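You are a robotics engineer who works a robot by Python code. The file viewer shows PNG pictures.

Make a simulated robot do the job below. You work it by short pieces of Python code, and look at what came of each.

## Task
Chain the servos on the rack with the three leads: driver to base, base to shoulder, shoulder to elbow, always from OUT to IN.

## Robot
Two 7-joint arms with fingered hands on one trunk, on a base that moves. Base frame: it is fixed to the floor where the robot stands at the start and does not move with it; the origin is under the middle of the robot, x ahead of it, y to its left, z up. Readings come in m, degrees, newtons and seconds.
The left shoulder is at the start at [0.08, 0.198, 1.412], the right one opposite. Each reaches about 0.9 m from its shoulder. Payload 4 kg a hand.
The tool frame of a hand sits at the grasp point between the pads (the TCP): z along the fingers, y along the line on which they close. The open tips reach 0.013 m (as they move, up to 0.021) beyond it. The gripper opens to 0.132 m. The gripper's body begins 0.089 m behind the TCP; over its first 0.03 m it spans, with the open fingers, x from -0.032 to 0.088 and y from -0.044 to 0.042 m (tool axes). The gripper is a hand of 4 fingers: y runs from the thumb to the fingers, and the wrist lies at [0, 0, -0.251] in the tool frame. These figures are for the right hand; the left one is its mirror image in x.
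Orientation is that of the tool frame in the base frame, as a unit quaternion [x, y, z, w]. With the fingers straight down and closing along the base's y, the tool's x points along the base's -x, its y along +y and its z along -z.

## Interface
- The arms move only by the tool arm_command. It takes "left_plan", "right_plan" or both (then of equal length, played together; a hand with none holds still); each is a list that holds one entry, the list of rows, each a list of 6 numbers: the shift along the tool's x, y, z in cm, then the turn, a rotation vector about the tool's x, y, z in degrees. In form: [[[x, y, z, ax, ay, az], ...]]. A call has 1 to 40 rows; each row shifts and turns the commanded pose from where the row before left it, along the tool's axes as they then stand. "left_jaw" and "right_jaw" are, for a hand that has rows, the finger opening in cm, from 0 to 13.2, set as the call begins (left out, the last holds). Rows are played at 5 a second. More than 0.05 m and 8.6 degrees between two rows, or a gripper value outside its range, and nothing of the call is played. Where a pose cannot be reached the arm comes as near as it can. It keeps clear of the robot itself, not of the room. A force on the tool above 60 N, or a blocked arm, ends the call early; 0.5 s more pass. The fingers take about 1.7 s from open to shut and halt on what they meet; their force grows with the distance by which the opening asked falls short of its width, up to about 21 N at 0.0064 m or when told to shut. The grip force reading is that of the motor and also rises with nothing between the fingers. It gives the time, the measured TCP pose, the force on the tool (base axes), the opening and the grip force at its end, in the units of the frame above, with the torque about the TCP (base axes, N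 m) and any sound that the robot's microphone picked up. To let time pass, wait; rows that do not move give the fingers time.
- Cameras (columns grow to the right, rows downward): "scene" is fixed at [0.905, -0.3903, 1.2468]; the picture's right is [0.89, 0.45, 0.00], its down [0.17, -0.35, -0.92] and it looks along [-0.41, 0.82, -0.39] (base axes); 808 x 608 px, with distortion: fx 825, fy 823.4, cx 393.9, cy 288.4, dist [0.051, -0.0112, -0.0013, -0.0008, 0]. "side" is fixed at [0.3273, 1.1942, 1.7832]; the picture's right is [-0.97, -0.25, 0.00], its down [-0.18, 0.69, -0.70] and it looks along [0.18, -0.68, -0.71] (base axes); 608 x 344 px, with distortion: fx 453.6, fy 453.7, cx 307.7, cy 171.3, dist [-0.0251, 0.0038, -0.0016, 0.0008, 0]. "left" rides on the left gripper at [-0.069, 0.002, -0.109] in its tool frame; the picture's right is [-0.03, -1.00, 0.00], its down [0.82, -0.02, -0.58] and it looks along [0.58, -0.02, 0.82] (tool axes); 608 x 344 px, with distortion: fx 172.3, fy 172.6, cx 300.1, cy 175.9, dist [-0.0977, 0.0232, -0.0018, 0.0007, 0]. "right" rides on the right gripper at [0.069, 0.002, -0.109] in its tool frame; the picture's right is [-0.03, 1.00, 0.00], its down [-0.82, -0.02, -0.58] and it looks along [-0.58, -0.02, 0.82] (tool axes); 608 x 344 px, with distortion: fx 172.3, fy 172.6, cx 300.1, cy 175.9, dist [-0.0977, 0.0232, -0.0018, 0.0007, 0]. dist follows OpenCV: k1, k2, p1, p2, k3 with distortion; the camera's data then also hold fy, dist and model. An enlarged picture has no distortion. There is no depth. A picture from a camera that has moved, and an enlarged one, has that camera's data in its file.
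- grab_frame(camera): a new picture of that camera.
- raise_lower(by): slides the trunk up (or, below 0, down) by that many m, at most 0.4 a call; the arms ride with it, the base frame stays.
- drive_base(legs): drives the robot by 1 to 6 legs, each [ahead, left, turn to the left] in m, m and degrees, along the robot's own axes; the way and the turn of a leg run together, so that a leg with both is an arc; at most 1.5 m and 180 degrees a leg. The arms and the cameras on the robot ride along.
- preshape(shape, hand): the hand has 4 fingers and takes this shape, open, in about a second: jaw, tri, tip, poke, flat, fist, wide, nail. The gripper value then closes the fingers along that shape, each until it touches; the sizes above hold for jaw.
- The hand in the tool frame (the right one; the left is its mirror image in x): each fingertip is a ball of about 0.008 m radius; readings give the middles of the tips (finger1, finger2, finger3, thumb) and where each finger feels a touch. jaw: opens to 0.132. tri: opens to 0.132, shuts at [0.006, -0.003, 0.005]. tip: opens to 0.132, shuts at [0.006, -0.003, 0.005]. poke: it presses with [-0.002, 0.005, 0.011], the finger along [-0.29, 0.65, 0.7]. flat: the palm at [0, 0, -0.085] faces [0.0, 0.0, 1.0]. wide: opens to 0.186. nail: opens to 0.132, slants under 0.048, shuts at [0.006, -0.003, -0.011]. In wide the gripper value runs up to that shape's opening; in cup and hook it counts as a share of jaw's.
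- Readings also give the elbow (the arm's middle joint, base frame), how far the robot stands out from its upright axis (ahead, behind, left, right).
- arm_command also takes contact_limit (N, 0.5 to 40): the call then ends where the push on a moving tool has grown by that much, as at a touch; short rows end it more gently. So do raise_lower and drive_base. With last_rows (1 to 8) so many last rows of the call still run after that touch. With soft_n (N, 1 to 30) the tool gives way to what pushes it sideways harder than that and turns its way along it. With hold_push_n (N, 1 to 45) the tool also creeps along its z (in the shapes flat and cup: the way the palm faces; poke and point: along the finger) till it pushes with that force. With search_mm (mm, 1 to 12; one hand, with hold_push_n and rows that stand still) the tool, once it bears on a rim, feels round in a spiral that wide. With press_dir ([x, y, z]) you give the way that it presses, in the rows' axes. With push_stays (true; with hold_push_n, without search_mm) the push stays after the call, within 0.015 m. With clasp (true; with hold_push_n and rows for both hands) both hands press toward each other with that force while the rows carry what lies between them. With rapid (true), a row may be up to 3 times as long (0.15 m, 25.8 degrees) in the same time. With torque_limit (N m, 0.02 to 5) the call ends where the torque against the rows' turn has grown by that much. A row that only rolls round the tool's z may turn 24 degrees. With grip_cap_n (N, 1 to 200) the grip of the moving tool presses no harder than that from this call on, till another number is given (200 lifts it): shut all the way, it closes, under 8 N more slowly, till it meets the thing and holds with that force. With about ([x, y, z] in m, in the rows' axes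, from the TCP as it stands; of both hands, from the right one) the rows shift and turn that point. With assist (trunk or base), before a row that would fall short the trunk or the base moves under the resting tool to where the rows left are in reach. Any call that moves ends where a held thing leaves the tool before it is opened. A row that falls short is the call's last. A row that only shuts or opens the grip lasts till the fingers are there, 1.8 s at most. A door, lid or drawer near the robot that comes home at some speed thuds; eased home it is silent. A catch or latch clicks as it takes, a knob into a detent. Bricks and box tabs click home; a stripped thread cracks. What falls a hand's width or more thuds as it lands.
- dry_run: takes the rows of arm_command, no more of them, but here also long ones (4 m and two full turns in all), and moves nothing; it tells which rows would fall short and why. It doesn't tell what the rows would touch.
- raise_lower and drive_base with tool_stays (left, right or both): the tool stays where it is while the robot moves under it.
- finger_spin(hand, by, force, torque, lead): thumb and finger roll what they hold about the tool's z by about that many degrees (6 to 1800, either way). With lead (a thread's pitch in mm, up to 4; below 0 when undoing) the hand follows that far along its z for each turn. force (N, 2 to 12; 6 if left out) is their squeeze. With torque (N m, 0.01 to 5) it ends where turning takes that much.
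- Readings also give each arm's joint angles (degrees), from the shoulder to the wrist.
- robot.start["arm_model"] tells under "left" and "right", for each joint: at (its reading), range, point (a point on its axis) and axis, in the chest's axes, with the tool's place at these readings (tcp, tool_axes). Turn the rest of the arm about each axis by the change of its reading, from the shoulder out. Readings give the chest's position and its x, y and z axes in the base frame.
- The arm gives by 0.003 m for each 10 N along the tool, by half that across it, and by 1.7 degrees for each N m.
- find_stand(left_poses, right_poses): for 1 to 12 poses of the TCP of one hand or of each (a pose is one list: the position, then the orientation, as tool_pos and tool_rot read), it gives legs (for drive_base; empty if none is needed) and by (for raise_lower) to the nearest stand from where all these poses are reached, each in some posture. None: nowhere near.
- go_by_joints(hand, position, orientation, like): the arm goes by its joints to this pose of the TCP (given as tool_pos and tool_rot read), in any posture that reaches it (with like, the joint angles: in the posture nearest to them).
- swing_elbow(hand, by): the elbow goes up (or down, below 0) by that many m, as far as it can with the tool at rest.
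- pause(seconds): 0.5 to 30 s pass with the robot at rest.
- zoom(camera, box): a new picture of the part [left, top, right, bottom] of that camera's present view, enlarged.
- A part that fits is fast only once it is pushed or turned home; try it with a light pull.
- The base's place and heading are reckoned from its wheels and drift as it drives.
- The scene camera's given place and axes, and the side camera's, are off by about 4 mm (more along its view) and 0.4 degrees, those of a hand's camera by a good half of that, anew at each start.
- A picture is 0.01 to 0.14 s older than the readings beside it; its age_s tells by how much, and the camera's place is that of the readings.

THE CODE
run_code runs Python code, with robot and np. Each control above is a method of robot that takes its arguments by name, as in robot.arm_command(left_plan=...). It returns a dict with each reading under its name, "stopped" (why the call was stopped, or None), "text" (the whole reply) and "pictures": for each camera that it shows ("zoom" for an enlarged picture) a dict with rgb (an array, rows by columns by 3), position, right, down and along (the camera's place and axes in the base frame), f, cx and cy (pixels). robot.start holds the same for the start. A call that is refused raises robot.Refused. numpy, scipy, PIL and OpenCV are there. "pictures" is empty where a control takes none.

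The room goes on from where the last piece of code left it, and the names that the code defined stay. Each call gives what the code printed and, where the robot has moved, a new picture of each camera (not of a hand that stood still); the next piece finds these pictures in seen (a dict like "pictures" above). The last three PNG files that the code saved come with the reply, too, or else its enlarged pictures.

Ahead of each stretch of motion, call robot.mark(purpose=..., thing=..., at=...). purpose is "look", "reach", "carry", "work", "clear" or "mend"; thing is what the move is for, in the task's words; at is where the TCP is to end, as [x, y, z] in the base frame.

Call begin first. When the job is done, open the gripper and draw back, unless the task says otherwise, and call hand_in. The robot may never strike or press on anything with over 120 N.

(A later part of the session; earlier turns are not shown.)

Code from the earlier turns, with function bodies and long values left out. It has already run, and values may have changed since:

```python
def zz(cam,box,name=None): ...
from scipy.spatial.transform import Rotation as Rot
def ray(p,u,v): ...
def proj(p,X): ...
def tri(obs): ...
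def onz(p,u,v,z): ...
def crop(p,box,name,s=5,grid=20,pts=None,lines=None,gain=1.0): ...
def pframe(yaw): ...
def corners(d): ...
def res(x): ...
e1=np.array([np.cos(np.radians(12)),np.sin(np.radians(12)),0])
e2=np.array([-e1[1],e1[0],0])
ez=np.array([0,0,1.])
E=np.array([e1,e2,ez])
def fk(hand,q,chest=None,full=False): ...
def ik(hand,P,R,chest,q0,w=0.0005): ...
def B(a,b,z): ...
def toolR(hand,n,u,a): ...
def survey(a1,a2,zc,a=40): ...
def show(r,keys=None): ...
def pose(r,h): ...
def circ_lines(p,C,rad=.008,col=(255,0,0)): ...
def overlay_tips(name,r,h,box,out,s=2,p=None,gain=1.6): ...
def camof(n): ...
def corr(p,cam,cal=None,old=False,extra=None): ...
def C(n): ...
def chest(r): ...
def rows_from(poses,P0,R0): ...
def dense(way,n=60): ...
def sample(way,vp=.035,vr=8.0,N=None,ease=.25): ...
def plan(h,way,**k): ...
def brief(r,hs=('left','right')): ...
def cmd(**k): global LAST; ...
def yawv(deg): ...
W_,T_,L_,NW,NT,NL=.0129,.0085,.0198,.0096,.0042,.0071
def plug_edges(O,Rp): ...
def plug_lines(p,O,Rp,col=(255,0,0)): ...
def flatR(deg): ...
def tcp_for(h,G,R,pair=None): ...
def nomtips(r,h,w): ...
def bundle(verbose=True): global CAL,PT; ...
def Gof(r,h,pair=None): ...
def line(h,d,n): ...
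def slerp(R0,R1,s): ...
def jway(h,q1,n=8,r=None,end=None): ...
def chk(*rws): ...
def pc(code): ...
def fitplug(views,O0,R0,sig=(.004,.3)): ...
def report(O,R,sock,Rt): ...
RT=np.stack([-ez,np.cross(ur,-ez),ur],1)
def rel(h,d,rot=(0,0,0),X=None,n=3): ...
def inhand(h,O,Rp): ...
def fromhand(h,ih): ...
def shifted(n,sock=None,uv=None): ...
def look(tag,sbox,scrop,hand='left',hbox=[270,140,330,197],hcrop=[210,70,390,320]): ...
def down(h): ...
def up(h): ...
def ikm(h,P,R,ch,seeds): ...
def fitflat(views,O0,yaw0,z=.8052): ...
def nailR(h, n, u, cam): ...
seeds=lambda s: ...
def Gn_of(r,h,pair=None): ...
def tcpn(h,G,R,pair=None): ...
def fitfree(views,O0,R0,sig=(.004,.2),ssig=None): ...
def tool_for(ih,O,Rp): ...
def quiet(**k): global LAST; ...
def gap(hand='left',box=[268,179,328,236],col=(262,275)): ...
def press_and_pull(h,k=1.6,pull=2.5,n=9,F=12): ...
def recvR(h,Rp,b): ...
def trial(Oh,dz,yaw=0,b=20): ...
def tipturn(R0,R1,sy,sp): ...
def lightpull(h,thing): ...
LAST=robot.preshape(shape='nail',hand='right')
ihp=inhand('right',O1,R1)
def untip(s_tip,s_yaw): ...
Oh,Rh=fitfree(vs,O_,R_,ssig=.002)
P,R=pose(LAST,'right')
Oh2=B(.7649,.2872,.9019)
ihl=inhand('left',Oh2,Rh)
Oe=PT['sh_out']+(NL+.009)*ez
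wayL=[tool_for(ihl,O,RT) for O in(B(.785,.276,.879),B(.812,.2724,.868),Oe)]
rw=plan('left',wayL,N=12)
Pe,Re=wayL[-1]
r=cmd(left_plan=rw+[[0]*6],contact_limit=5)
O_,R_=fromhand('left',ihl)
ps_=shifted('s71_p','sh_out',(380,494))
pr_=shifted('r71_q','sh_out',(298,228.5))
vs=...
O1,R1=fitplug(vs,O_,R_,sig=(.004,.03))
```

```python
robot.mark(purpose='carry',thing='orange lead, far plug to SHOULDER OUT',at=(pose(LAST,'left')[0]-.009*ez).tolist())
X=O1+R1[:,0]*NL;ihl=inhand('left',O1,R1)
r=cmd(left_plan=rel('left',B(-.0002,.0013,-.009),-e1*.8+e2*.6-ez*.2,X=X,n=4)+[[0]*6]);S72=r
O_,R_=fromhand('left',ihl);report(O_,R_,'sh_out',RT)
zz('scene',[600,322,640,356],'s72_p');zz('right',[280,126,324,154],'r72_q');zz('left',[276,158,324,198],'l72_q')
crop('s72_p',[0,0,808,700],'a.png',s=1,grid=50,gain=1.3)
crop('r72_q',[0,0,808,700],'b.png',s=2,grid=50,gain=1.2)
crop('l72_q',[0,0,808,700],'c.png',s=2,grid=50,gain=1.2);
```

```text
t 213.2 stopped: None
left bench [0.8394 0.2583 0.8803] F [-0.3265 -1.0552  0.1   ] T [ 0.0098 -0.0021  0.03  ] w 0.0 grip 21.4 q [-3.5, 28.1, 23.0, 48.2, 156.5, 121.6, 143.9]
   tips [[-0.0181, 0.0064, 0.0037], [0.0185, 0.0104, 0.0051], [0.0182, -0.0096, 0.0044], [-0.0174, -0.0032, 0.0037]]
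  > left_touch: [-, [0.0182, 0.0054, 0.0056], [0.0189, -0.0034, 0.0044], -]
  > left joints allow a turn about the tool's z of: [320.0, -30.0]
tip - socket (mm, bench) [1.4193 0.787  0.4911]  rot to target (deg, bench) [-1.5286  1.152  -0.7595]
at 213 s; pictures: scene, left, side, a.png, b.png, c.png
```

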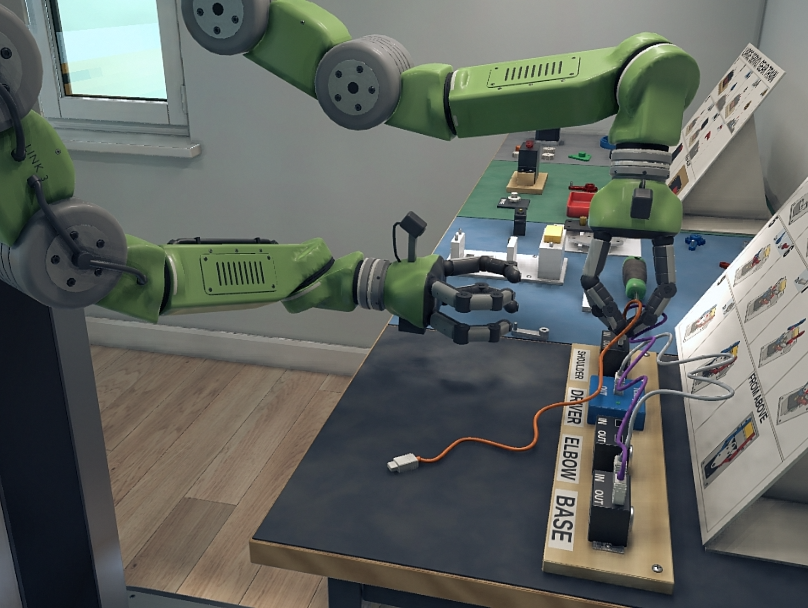

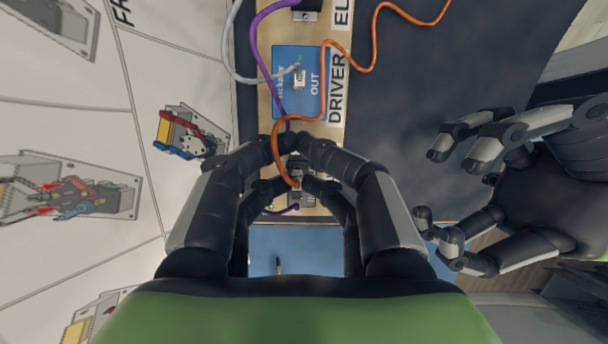

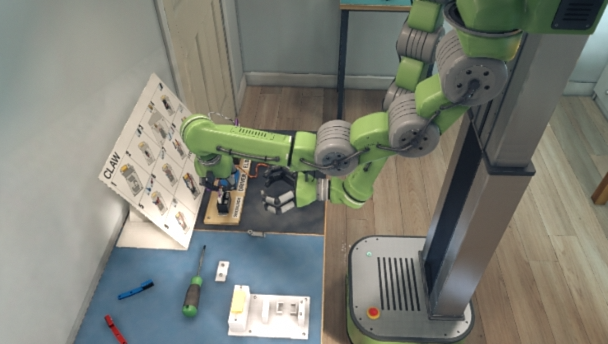

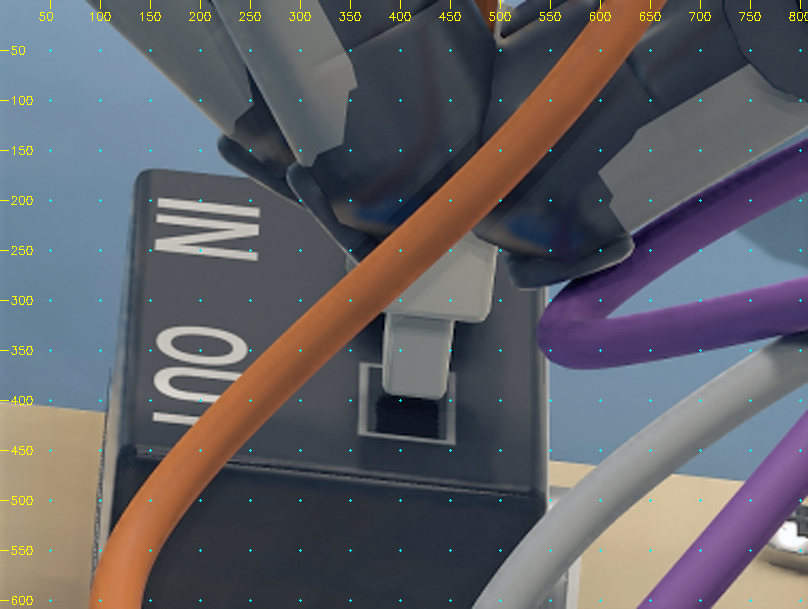

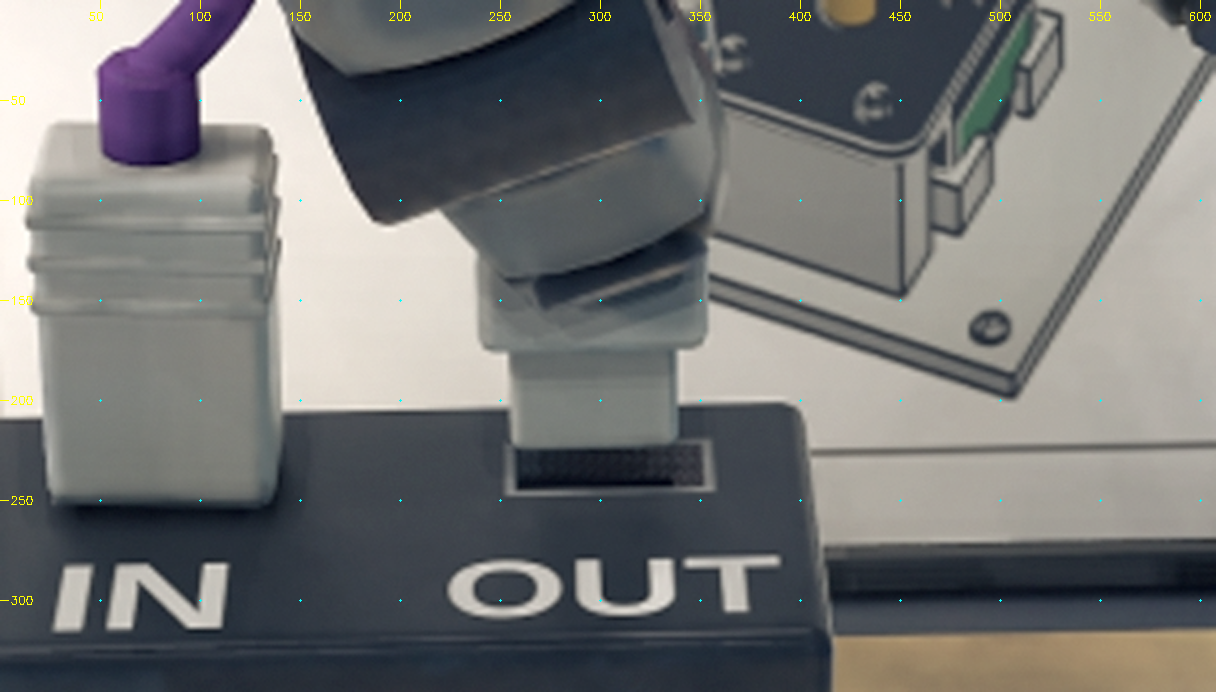

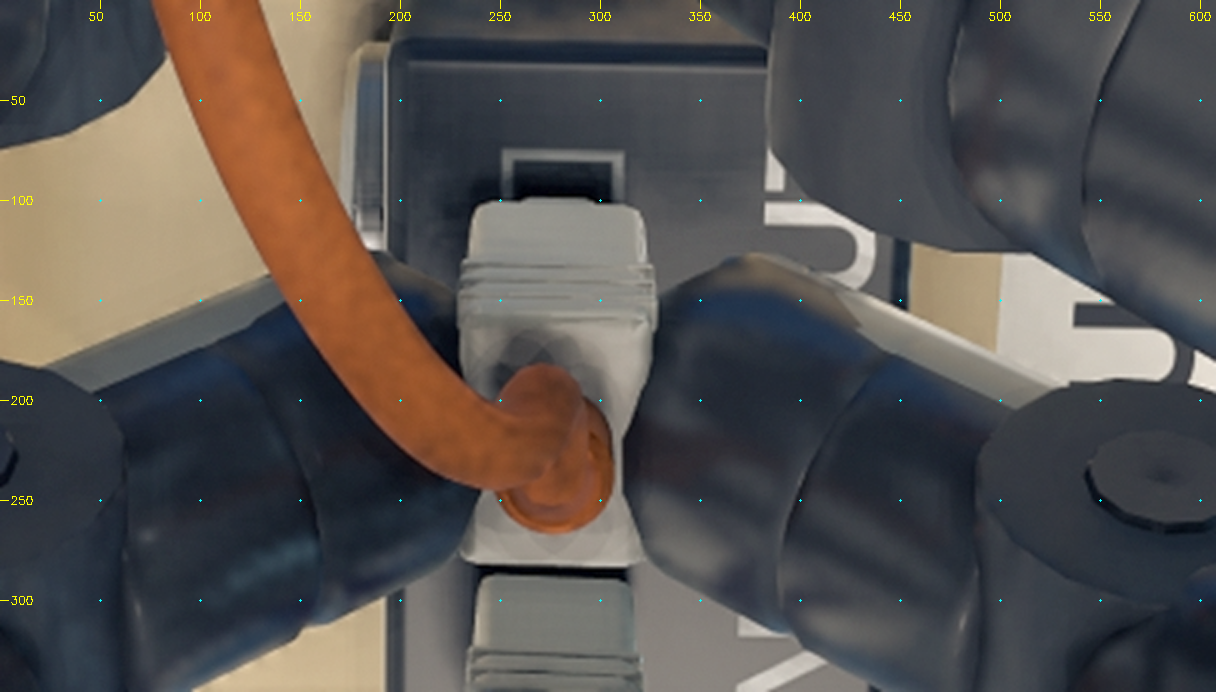

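```python
robot.mark(purpose='work',thing='orange plug into SHOULDER OUT',at=(pose(LAST,'left')[0]-.009*ez).tolist())
r=cmd(left_plan=line('left',B(-.0002,-.0008,0),1)+[[0]*6]*5,hold_push_n=3,press_dir=down('left'));S73=r
zz('scene',[600,322,640,356],'s73_p');zz('right',[280,126,324,154],'r73_q')
```

```text
t 214.5 stopped: None
left bench [0.8396 0.2575 0.88  ] F [-0.4121 -0.0147  2.1   ] T [ 0.0175 -0.0139 -0.01  ] w 0.0 grip 21.0 q [-3.6, 28.2, 22.7, 48.1, 156.8, 120.9, 144.2]
   tips [[-0.0181, 0.0064, 0.0037], [0.0185, 0.0104, 0.0051], [0.0182, -0.0096, 0.0044], [-0.0174, -0.0032, 0.0037]]
  > left_mean force: [0.28, -0.19, 1.5]
  > left_touch: [-, [0.0181, 0.0052, 0.0044], [0.0177, -0.0039, 0.0049], -]
  > right_mean force: [0.1, 0.1, -0.15]
  > left joints allow a turn about the tool's z of: [320.0, -30.0]
at 215 s; pictures: scene, side, 452_zoom.png, 453_zoom.png
```

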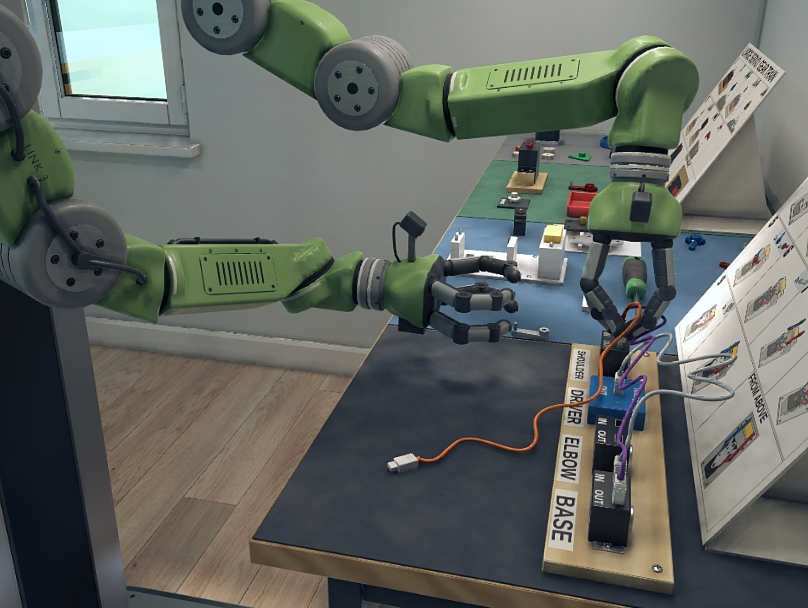

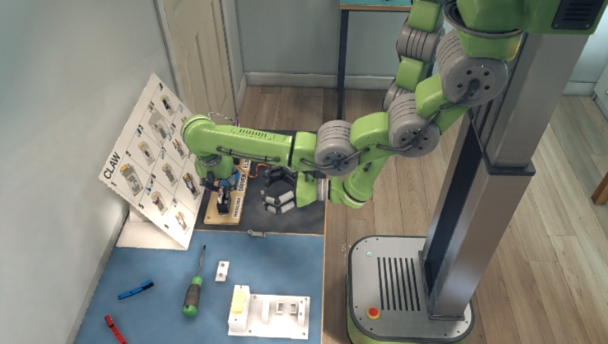

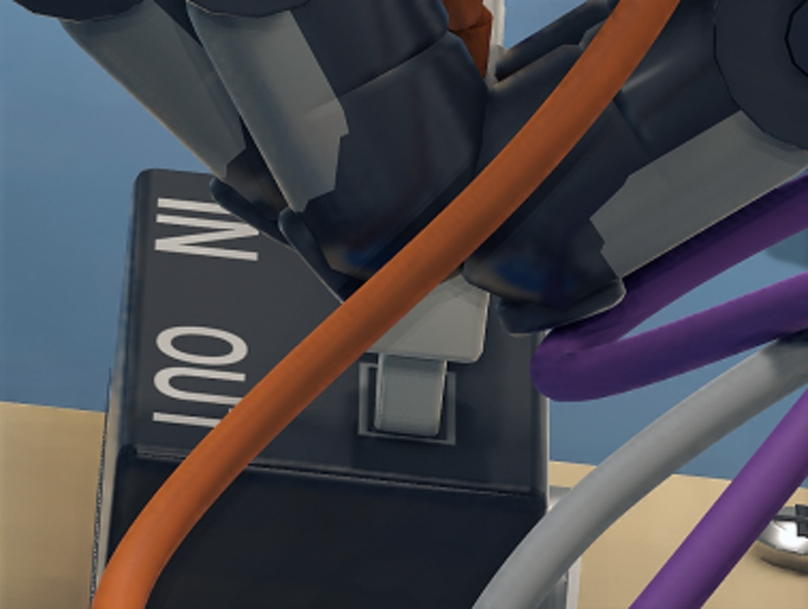

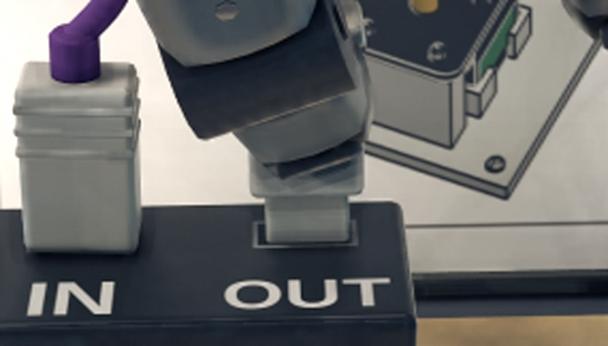

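```python
robot.mark(purpose='work',thing='orange plug into SHOULDER OUT',at=(pose(LAST,'left')[0]-.007*ez).tolist())
r=cmd(left_plan=[[0]*6]*9,hold_push_n=15,press_dir=down('left'));S74=r
zz('scene',[600,322,640,356],'s74_p');zz('right',[280,126,324,154],'r74_q')
```

```text
t 216.5 stopped: None
left bench [0.8395 0.2566 0.8693] F [-2.7927 -0.6332 15.3   ] T [ 0.2116 -0.0143  0.04  ] w 0.0 grip 20.9 q [-3.6, 29.6, 20.8, 46.8, 158.0, 118.5, 145.1]
   tips [[-0.0181, 0.0064, 0.0037], [0.0177, 0.009, 0.0036], [0.018, -0.0086, 0.0038], [-0.0174, -0.0032, 0.0037]]
  > left_mean force: [-1.03, -0.02, 9.77]
  > left_touch: [-, [0.0178, 0.0041, 0.0044], [0.0183, -0.0039, 0.0038], -]
  > right_mean force: [0.06, 0.1, -0.2]
  > left joints allow a turn about the tool's z of: [320.0, -20.0]
  > heard: snap
at 217 s; pictures: scene, left, side, 456_zoom.png, 457_zoom.png
```

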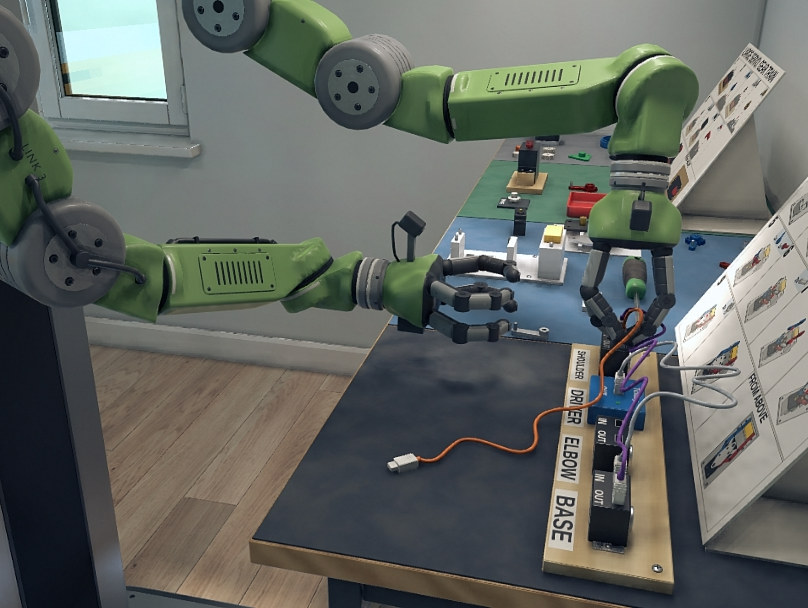

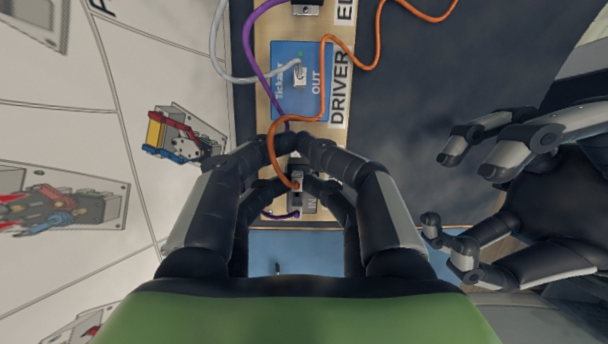

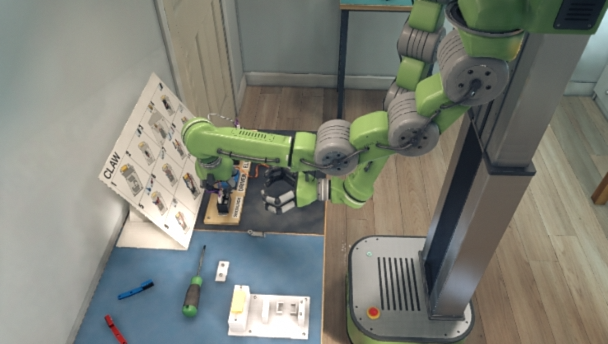

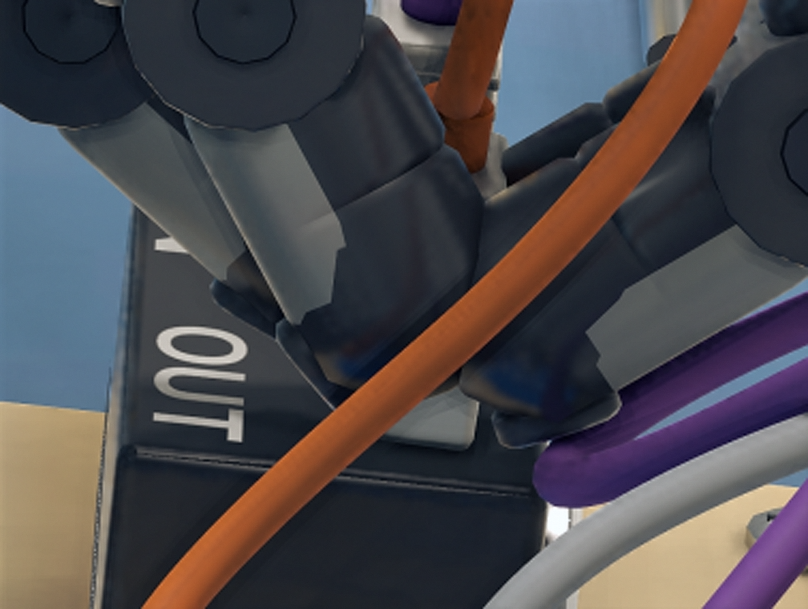

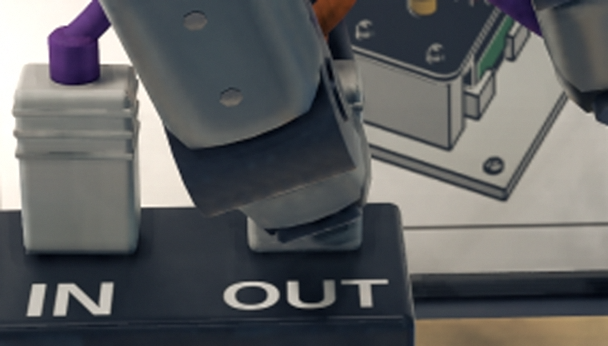

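```python
r=lightpull('left','light pull on the orange plug in SHOULDER OUT');S75=r
zz('scene',[600,322,640,356],'s75_p');zz('right',[280,126,324,154],'r75_q');zz('scene',[375,440,435,485],'s75_n')
```

```text
t 217.6 stopped: None
left bench [0.8395 0.2575 0.8708] F [0.2018 0.4683 6.1   ] T [ 0.1494  0.0296 -0.01  ] w 0.0 grip 21.6 q [-3.6, 29.4, 21.1, 47.0, 157.8, 119.1, 144.9]
   tips [[-0.0181, 0.0064, 0.0037], [0.0177, 0.009, 0.0036], [0.018, -0.0086, 0.0038], [-0.0174, -0.0032, 0.0037]]
  > left_mean force: [-1.31, -0.27, 6.23]
  > left_touch: [-, [0.0179, 0.0051, 0.0043], [0.0177, -0.0045, 0.0044], -]
  > right_mean force: [0.15, -0.19, 0.02]
  > left joints allow a turn about the tool's z of: [320.0, -20.0]
t 220.0 stopped: None
left bench [0.8393 0.2586 0.873 ] F [ 2.1727 -0.3596 -6.8   ] T [-0.0753 -0.0658 -0.03  ] w 0.0 grip 20.7 q [-3.5, 28.4, 22.0, 47.9, 157.4, 120.4, 144.3]
   tips [[-0.0181, 0.0064, 0.0037], [0.0174, 0.01, 0.0053], [0.0178, -0.0078, 0.0051], [-0.0174, -0.0032, 0.0037]]
  > left_touch: [-, [0.0189, 0.0051, 0.0052], [0.0183, -0.0039, 0.0042], -]
  > left joints allow a turn about the tool's z of: [320.0, -30.0]
at 220 s; pictures: scene, side, 461_zoom.png, 462_zoom.png, 463_zoom.png
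```

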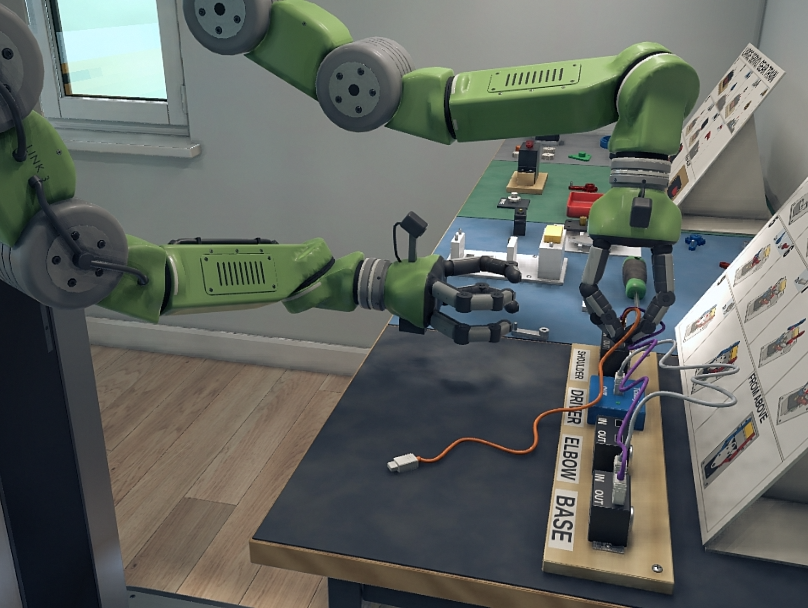

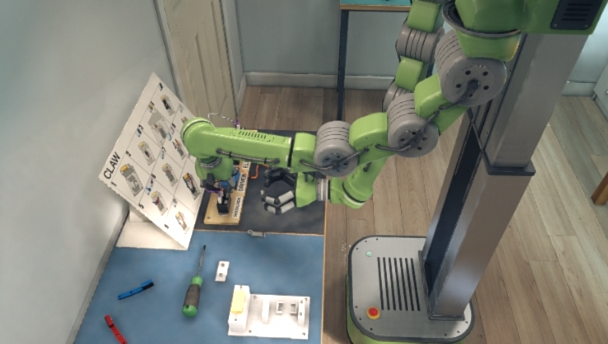

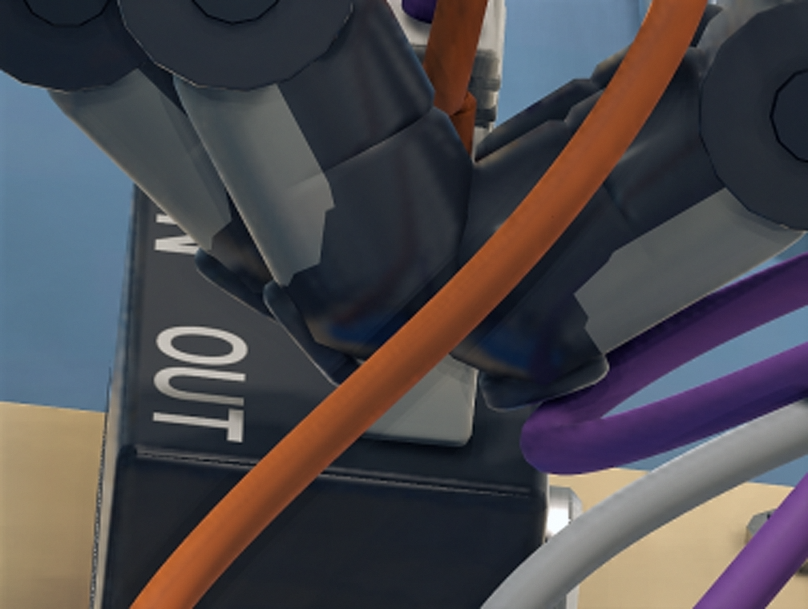

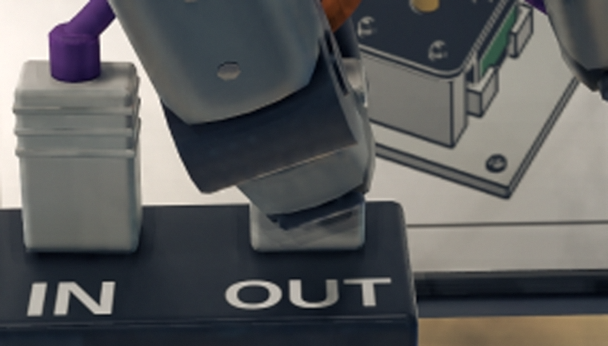

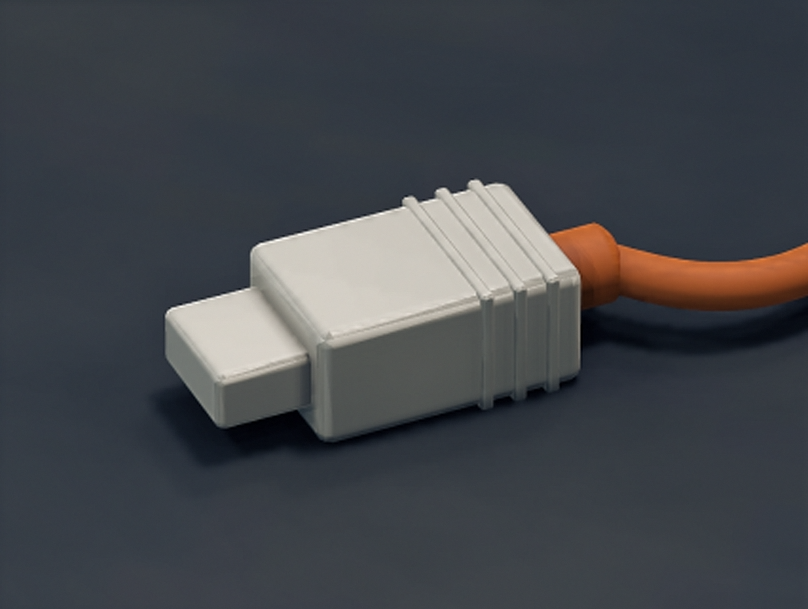

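```python
P,R=pose(LAST,'left')
robot.mark(purpose='clear',thing='orange plug in SHOULDER OUT',at=(P+B(-.004,.012,.085)).tolist())
r=cmd(left_plan=line('left',B(.0006,0,-.003),1)+[[0]*6]*2,left_jaw=2.6)
P,R=pose(LAST,'left')
r=cmd(left_plan=plan('left',[(P+B(0,0,.03),R),(P+B(-.004,.012,.085),R)],N=7),left_jaw=3.6);S76=r
zz('scene',[560,255,700,400],'s76_k');zz('right',[240,60,420,170],'r76_q');zz('scene',[375,440,435,485],'s76_n')
```

```text
t 221.2 stopped: None
left bench [0.8394 0.2591 0.873 ] F [-0.8742  0.697  -0.1   ] T [ 0.0169 -0.0649  0.03  ] w 0.0273 grip 0.0 q [-3.5, 28.9, 21.6, 47.5, 157.5, 120.0, 144.5]
   tips [[-0.0175, 0.0216, 0.0044], [0.0185, 0.0241, 0.0052], [0.0184, -0.0226, 0.0057], [-0.0175, -0.0208, 0.0053]]
  > left_mean force: [-0.26, 0.08, -0.88]
  > right_mean force: [-0.19, -0.05, 0.09]
  > left joints allow a turn about the tool's z of: [320.0, -20.0]
t 223.1 stopped: None
left bench [0.835  0.2691 0.959 ] F [0.0269 0.6077 0.3   ] T [-0.0189  0.0551 -0.02  ] w 0.0368 grip 0.1 q [-2.3, 26.0, 34.1, 49.7, 145.6, 139.7, 134.4]
   tips [[-0.0186, 0.0252, 0.0052], [0.0183, 0.0261, 0.0051], [0.0177, -0.0267, 0.0053], [-0.0183, -0.0265, 0.0047]]
  > left joints allow a turn about the tool's z of: [310.0, -40.0]
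at 223 s; pictures: scene, left, side, 467_zoom.png, 468_zoom.png, 469_zoom.png
```

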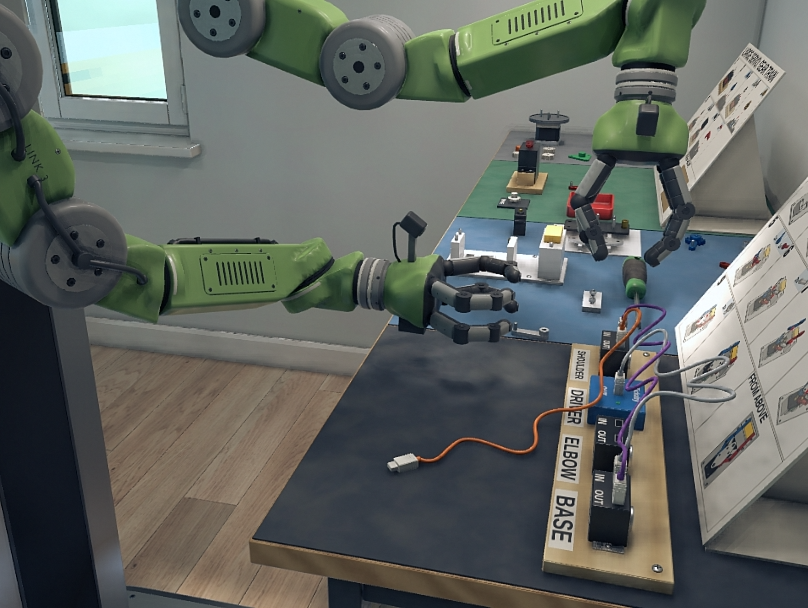

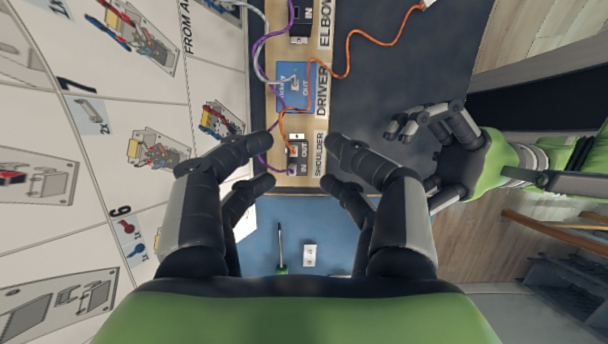

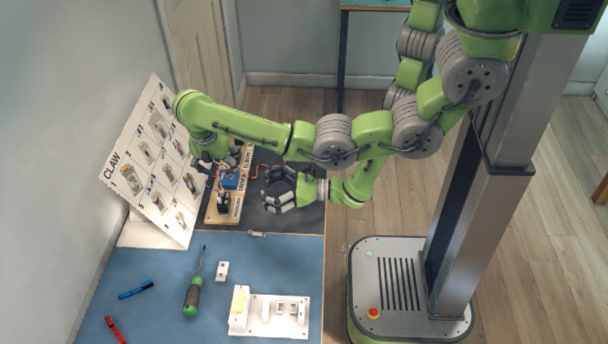

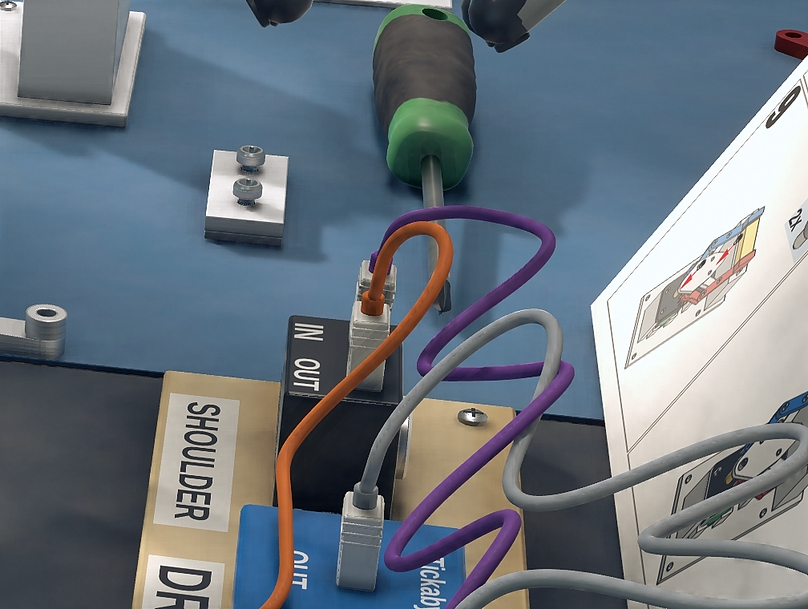

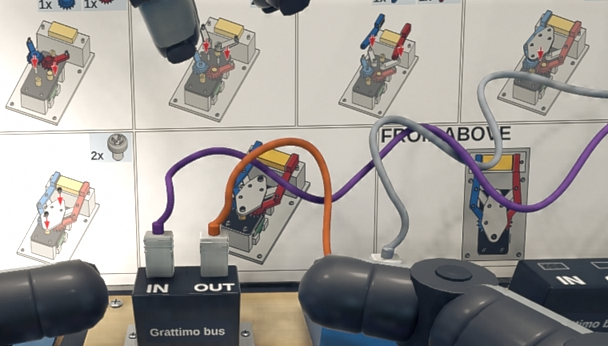

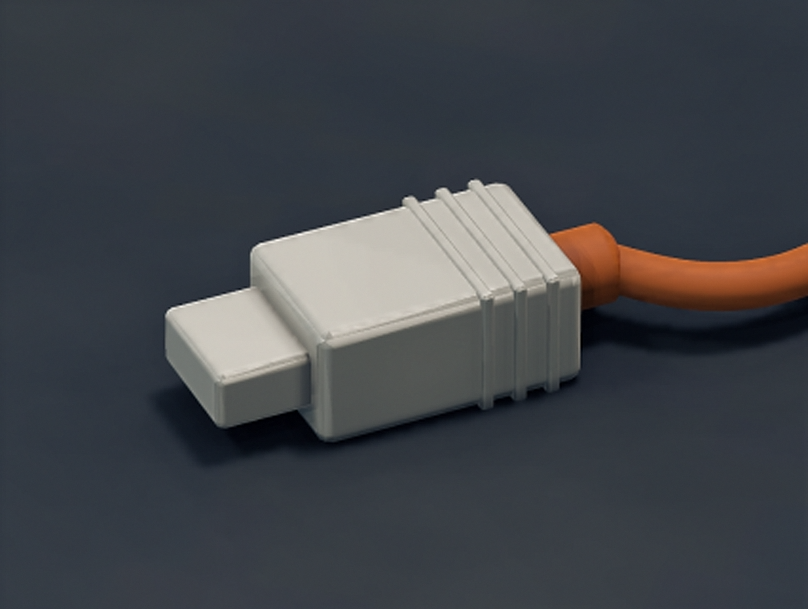

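```python
vs=[(C('s76_n'),[('f++',325,338),('f+-',325,444),('f-+',250,245),('r++',582,273),('r+-',581,377),('r-+',503,180),('t++',219,380),('t+-',220,430),('t-+',164,311),('t--',165,359)])]
X0=E@onz(C('s76_n'),290,345,.805)
Oon,Ron,S_=fitflat(vs,X0,225,z=.8048)
crop('s76_n',[0,0,808,700],'a.png',s=1,grid=50,lines=plug_lines(C('s76_n'),Oon,Ron))
n,w,u=Ron.T;ch=chest(LAST)
def pickpose(h,O,Rp,cam,nG,pair):
    n,w,u=Rp.T;Rg=nailR(h,n,ez,cam)
    for sg in(1,-1):
        Rt_=Rot.from_rotvec(w*np.radians(sg)).as_matrix()@Rg
        if (Rt_@np.array([pair,0,0]))[2]<0: Rg=Rt_;break
    G=O+nG*n;G[2]=.809;return tcpn(h,G,Rg,pair=pair),Rg
Pg,Rg=pickpose('right',Oon,Ron,-1,-.0145,-.018);print(E@Pg)
print(ikm('right',Pg,Rg,ch,[[-33,8,36,55,137,122,-130],[-33,8,36,55,137,122,130],[-30,8,36,55,-40,-122,0]]))
Pt,Rt=tool_for(ihp,PT['el_in'],RT);print(ikm('right',Pt,Rt,ch,[[-25,-8,20,60,47,37,28]]))
```

```text
rms 1.9 O [0.6418 0.0597 0.8035] yaw 218.6 shifts mm [[-0.0, 0.0, -2.5]]
[0.6674 0.0801 0.7978]
[(np.float64(0.0), [-16, -9, 32, 79, 136, 125, -156]), (np.float64(0.288), [-14, 21, -12, 96, 116, 156, 172]), (np.float64(0.0), [-16, -11, 34, 77, 44, -124, 111])]
[(np.float64(0.0), [-26, -5, 18, 55, 37, 45, 34])]
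at 223 s; pictures: a.png
```

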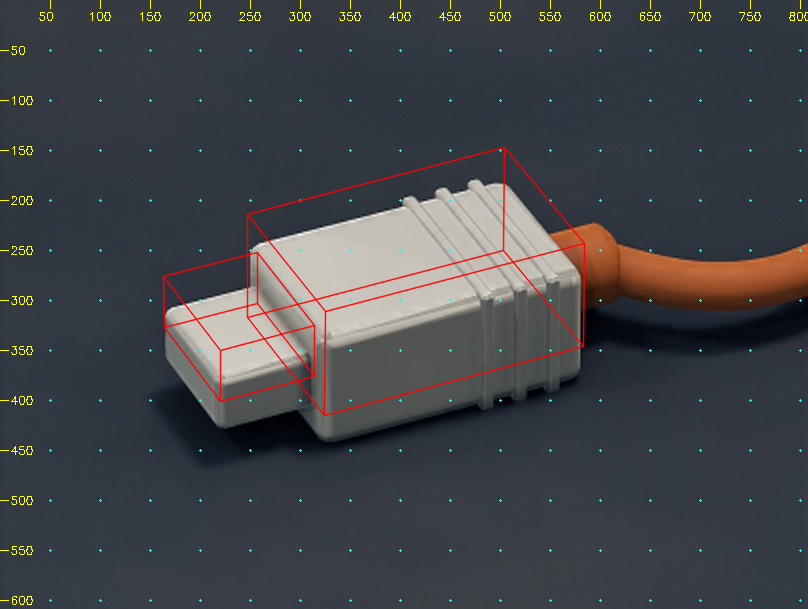

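```python
o,d=ray(C('s76_n'),*proj(C('s76_n'),Oon+S_[0])[0]);Oon=o+d*(.8045-o[2])/d[2];print(E@Oon)
Pg,Rg=pickpose('right',Oon,Ron,-1,-.0145,-.018);Ph=Pg+.018*ez
P0,R0=pose(LAST,'right')
def untip(s_tip,s_yaw): return tipturn(Rg,R0,1-s_yaw,1-s_tip)
wayR=[(B(.69,.225,.89),untip(.3,.0)),(B(.668,.14,.88),untip(.75,.35)),(Ph+.025*ez+.004*e2,untip(.98,.92)),(Ph,Rg)]
N=24
rwR=plan('right',wayR,N=N)
PL0,RL0=pose(LAST,'left')
RLe=Rot.from_rotvec(ez*np.radians(20)).as_matrix()@Rot.from_rotvec(e2*np.radians(-15)).as_matrix()@RL0
wayL=[(B(.80,.34,.995),slerp(RL0,RLe,.4)),(B(.72,.46,1.02),RLe)]
rwL=plan('left',wayL,N=14)+[[0]*6]*(N-14);chk(rwR,rwL)
q=np.array(LAST['right_joint angles']);ch=chest(LAST)
for P,R in sample([pose(LAST,'right')]+wayR,N=N)[1::2]:
    q,e=ik('right',P,R,ch,q);print(np.round(q),round(e,3),'tcp',E@P,'wrist',E@(P-.251*R[:,2]))
print(robot.dry_run(right_plan=[rwR],left_plan=[rwL])['text'])
```

```text
[0.6431 0.0547 0.8045]
24 rows; max 1.53 4.67
24 rows; max 1.92 2.23
[-61.  -7.  19.  67.  72.  72. -12.] 0.0 tcp [0.7184 0.2674 0.8867] wrist [0.4691 0.2713 0.9158]
[-60. -15.  26.  76.  86.  73. -26.] 0.0 tcp [0.704  0.2494 0.8889] wrist [0.4628 0.2534 0.9581]
[-58. -20.  30.  84.  99.  76. -40.] 0.0 tcp [0.6928 0.2313 0.8899] wrist [0.466  0.2352 0.9974]
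[-54. -24.  32.  91. 110.  80. -55.] 0.0 tcp [0.6852 0.2127 0.8897] wrist [0.4779 0.2139 1.0313]
[-49. -25.  33.  96. 120.  87. -71.] 0.0 tcp [0.6783 0.1939 0.8884] wrist [0.4953 0.1925 1.0602]
[-43. -24.  35.  99. 126.  96. -86.] 0.0 tcp [0.6727 0.1749 0.8861] wrist [0.5183 0.173  1.084 ]
[ -37.  -22.   35.   99.  129.  107. -101.] 0.0 tcp [0.669  0.1557 0.883 ] wrist [0.5469 0.1554 1.1023]
[ -31.  -19.   35.   97.  129.  119. -117.] 0.0 tcp [0.668  0.1363 0.8792] wrist [0.579  0.1376 1.1139]
[ -25.  -17.   35.   96.  130.  125. -133.] 0.0 tcp [0.6682 0.1142 0.8719] wrist [0.6051 0.1111 1.1148]
[ -20.  -14.   34.   92.  130.  132. -148.] 0.0 tcp [0.6685 0.0928 0.8589] wrist [0.6324 0.0888 1.1072]
[ -16.  -10.   33.   86.  129.  135. -160.] 0.0 tcp [0.6686 0.0783 0.8381] wrist [0.6592 0.0762 1.0889]
[ -16.   -9.   31.   83.  133.  131. -160.] 0.0 tcp [0.6686 0.0751 0.8158] wrist [0.6652 0.0724 1.0668]
every row is in reach
left fingertips at the last pose, as now bent (base frame): [[0.641, 0.598, 1.027], [0.625, 0.629, 1.016], [0.582, 0.603, 1.003], [0.598, 0.572, 1.013]]
right fingertips at the last pose, as now bent (base frame): [[0.673, 0.209, 0.827], [0.65, 0.181, 0.827], [0.605, 0.218, 0.827], [0.629, 0.247, 0.826]]
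at 223 s; pictures: scene, side
```

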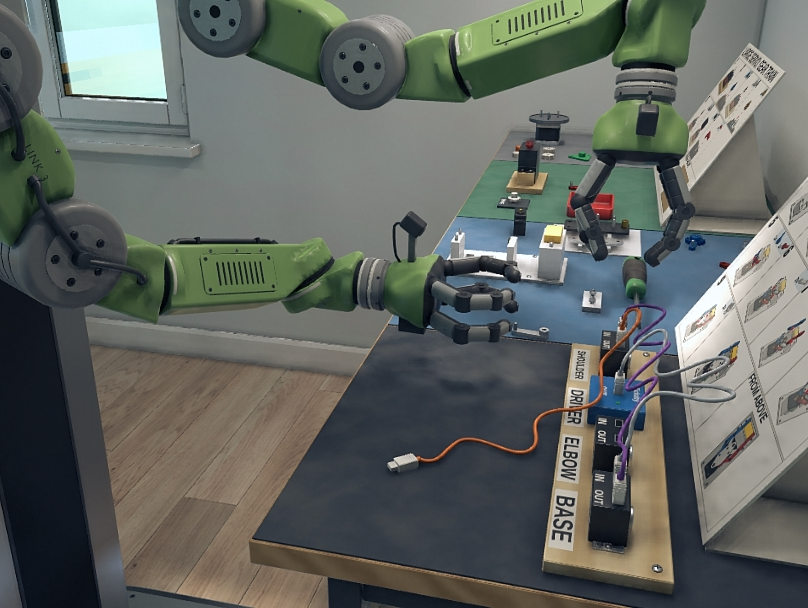

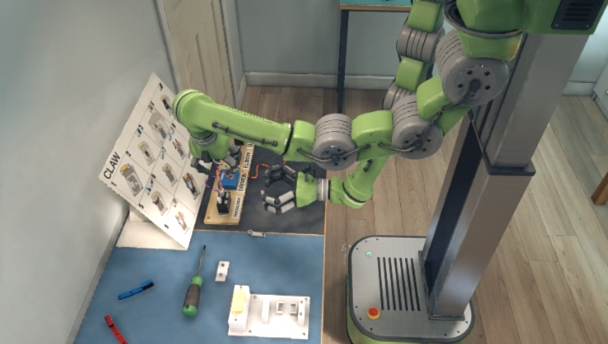

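```python
robot.mark(purpose='reach',thing='orange lead, near plug',at=Pg.tolist())
r=cmd(right_plan=rwR+[[0]*6],left_plan=rwL+[[0]*6],right_jaw=2.3);S77=r
zz('right',[262,140,336,215],'r77_q');zz('scene',[355,405,485,500],'s77_n')
crop('r77_q',[0,0,808,700],'a.png',s=2,grid=50,lines=plug_lines(C('r77_q'),Oon,Ron),gain=.8)
crop('s77_n',[0,0,808,700],'b.png',s=1,grid=50,lines=plug_lines(C('s77_n'),Oon,Ron));
```

```text
t 228.4 stopped: None
left bench [0.7199 0.4607 1.0183] F [-0.4536 -0.2103  0.8   ] T [0.0237 0.0154 0.01  ] w 0.0368 grip 0.1 q [23.4, -13.1, 60.7, 82.4, 135.3, 154.8, 118.9]
   tips [[-0.0186, 0.0252, 0.0052], [0.0183, 0.0261, 0.0051], [0.0177, -0.0267, 0.0053], [-0.0183, -0.0265, 0.0047]]
right bench [0.6697 0.0759 0.8173] F [-0.4451 -1.1322  0.6   ] T [ 0.0196 -0.0042  0.02  ] w 0.0224 grip 0.1 q [-15.4, -12.2, 38.1, 77.6, 134.5, 128.1, -158.4]
   tips [[0.0183, 0.0192, -0.0113], [-0.0183, 0.0205, -0.0117], [-0.0183, -0.0188, -0.0115], [0.0193, -0.02, -0.0108]]
  > left joints allow a turn about the tool's z of: [300.0, -60.0]
  > right joints allow a turn about the tool's z of: [330.0, -10.0]
at 228 s; pictures: scene, right, left, side, a.png, b.png
```

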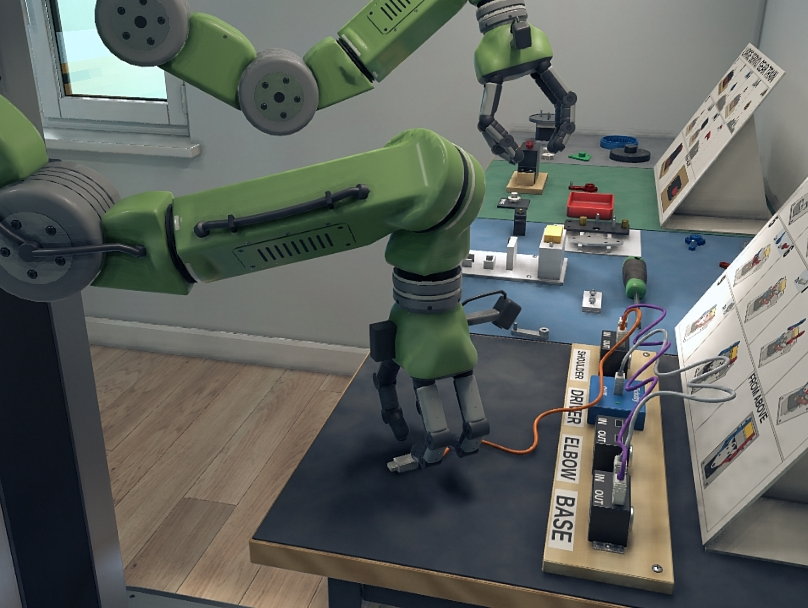

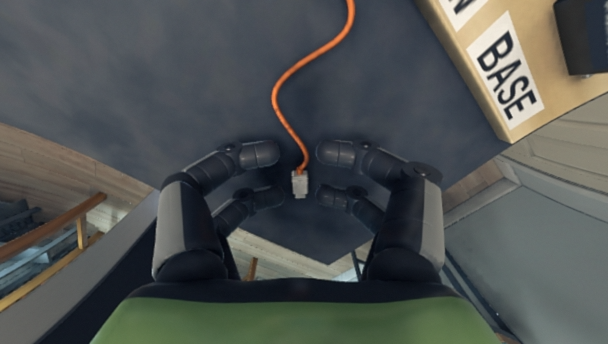

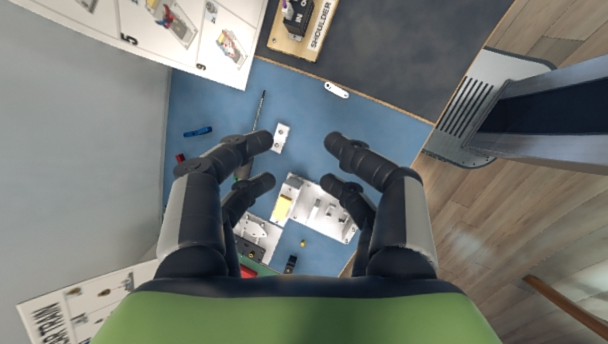

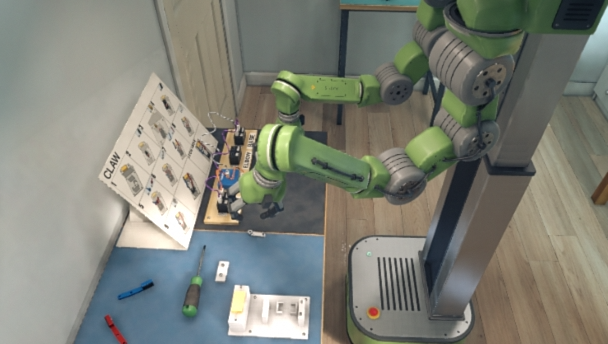

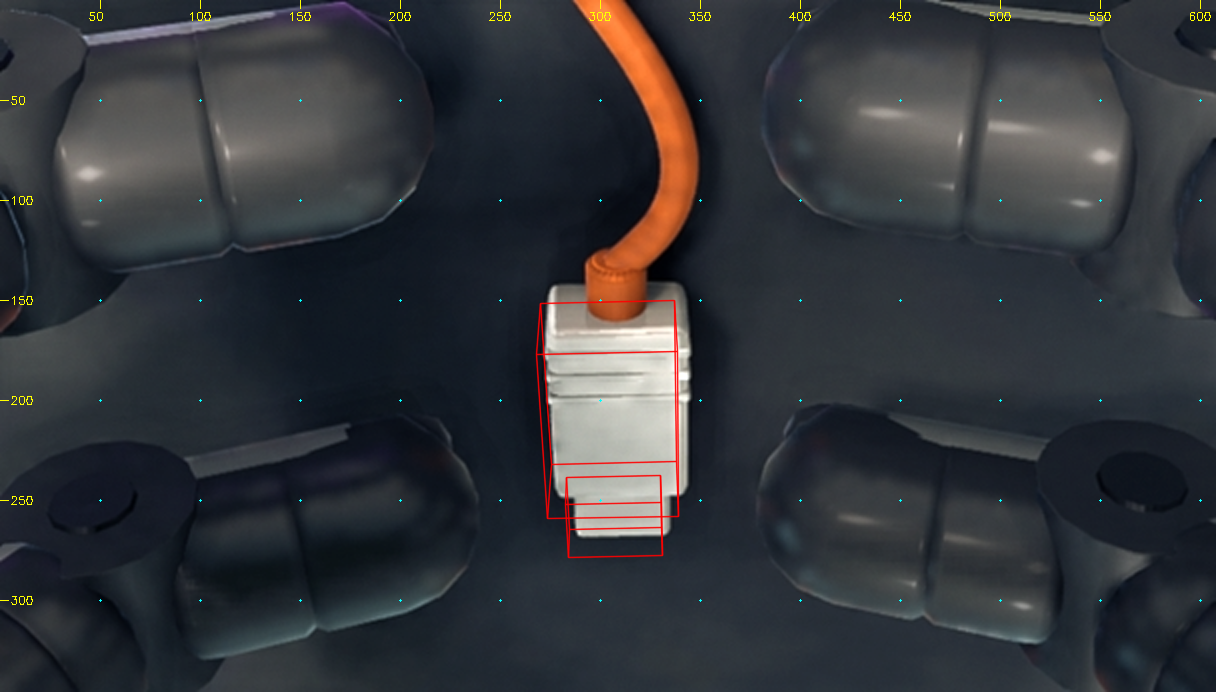

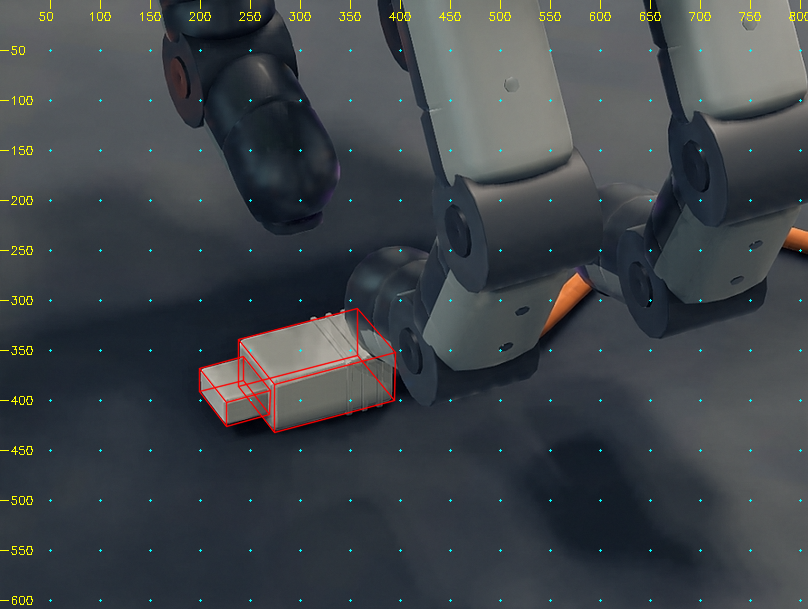

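```python
vs=[(C('r77_q'),[('f++',344,247),('f-+',277,249),('t++',335,267),('t-+',287,268),('r+-',342,141),('r--',275,142)])]
O2,R2,S2=fitflat(vs,E@Oon,218.6,z=.8052);O2=O2+S2[0]
o,d=ray(C('r77_q'),*proj(C('r77_q'),O2)[0]);O2=o+d*(.8045-o[2])/d[2]
P,R=pose(LAST,'right');g=R.T@(O2-.0145*R2[:,0]-P);print('G in tool',g)
```

```text
rms 0.75 O [0.6451 0.0552 0.8047] yaw 218.3 shifts mm [[-0.0, -0.0, -0.9]]
G in tool [-0.0173  0.001   0.0125]
at 228 s; pictures: none, as the robot has not moved
```

```python
robot.mark(purpose='reach',thing='orange lead, near plug',at=Pg.tolist())
P,R=pose(LAST,'right');d=R@np.array([-.0012,.0002,0])
r=cmd(right_plan=line('right',d-.009*ez,2)+line('right',-.0035*ez,1)+[[0]*6]*5,hold_push_n=3,press_dir=down('right'))
zz('right',[262,166,336,226],'r78_q');zz('scene',[355,415,485,510],'s78_n')
```

```text
t 230.2 stopped: None
right bench [0.669  0.0741 0.7964] F [-0.4683  0.2018  3.3   ] T [-0.0329  0.0377  0.01  ] w 0.0229 grip 0.1 q [-15.4, -11.2, 34.9, 76.7, 137.4, 123.3, -155.5]
   tips [[0.0183, 0.0192, -0.0113], [-0.0182, 0.0196, -0.0106], [-0.0183, -0.0188, -0.0115], [0.0193, -0.02, -0.0108]]
  > left_mean force: [-0.18, 0.05, -0.11]
  > right_mean force: [-0.03, 0.28, 1.08]
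  > right_touch: [-, [-0.0218, 0.016, -0.0035], [-0.0208, -0.0174, -0.0022], -]
  > right joints allow a turn about the tool's z of: [330.0, -20.0]
at 230 s; pictures: scene, right, side, 478_zoom.png, 479_zoom.png
```

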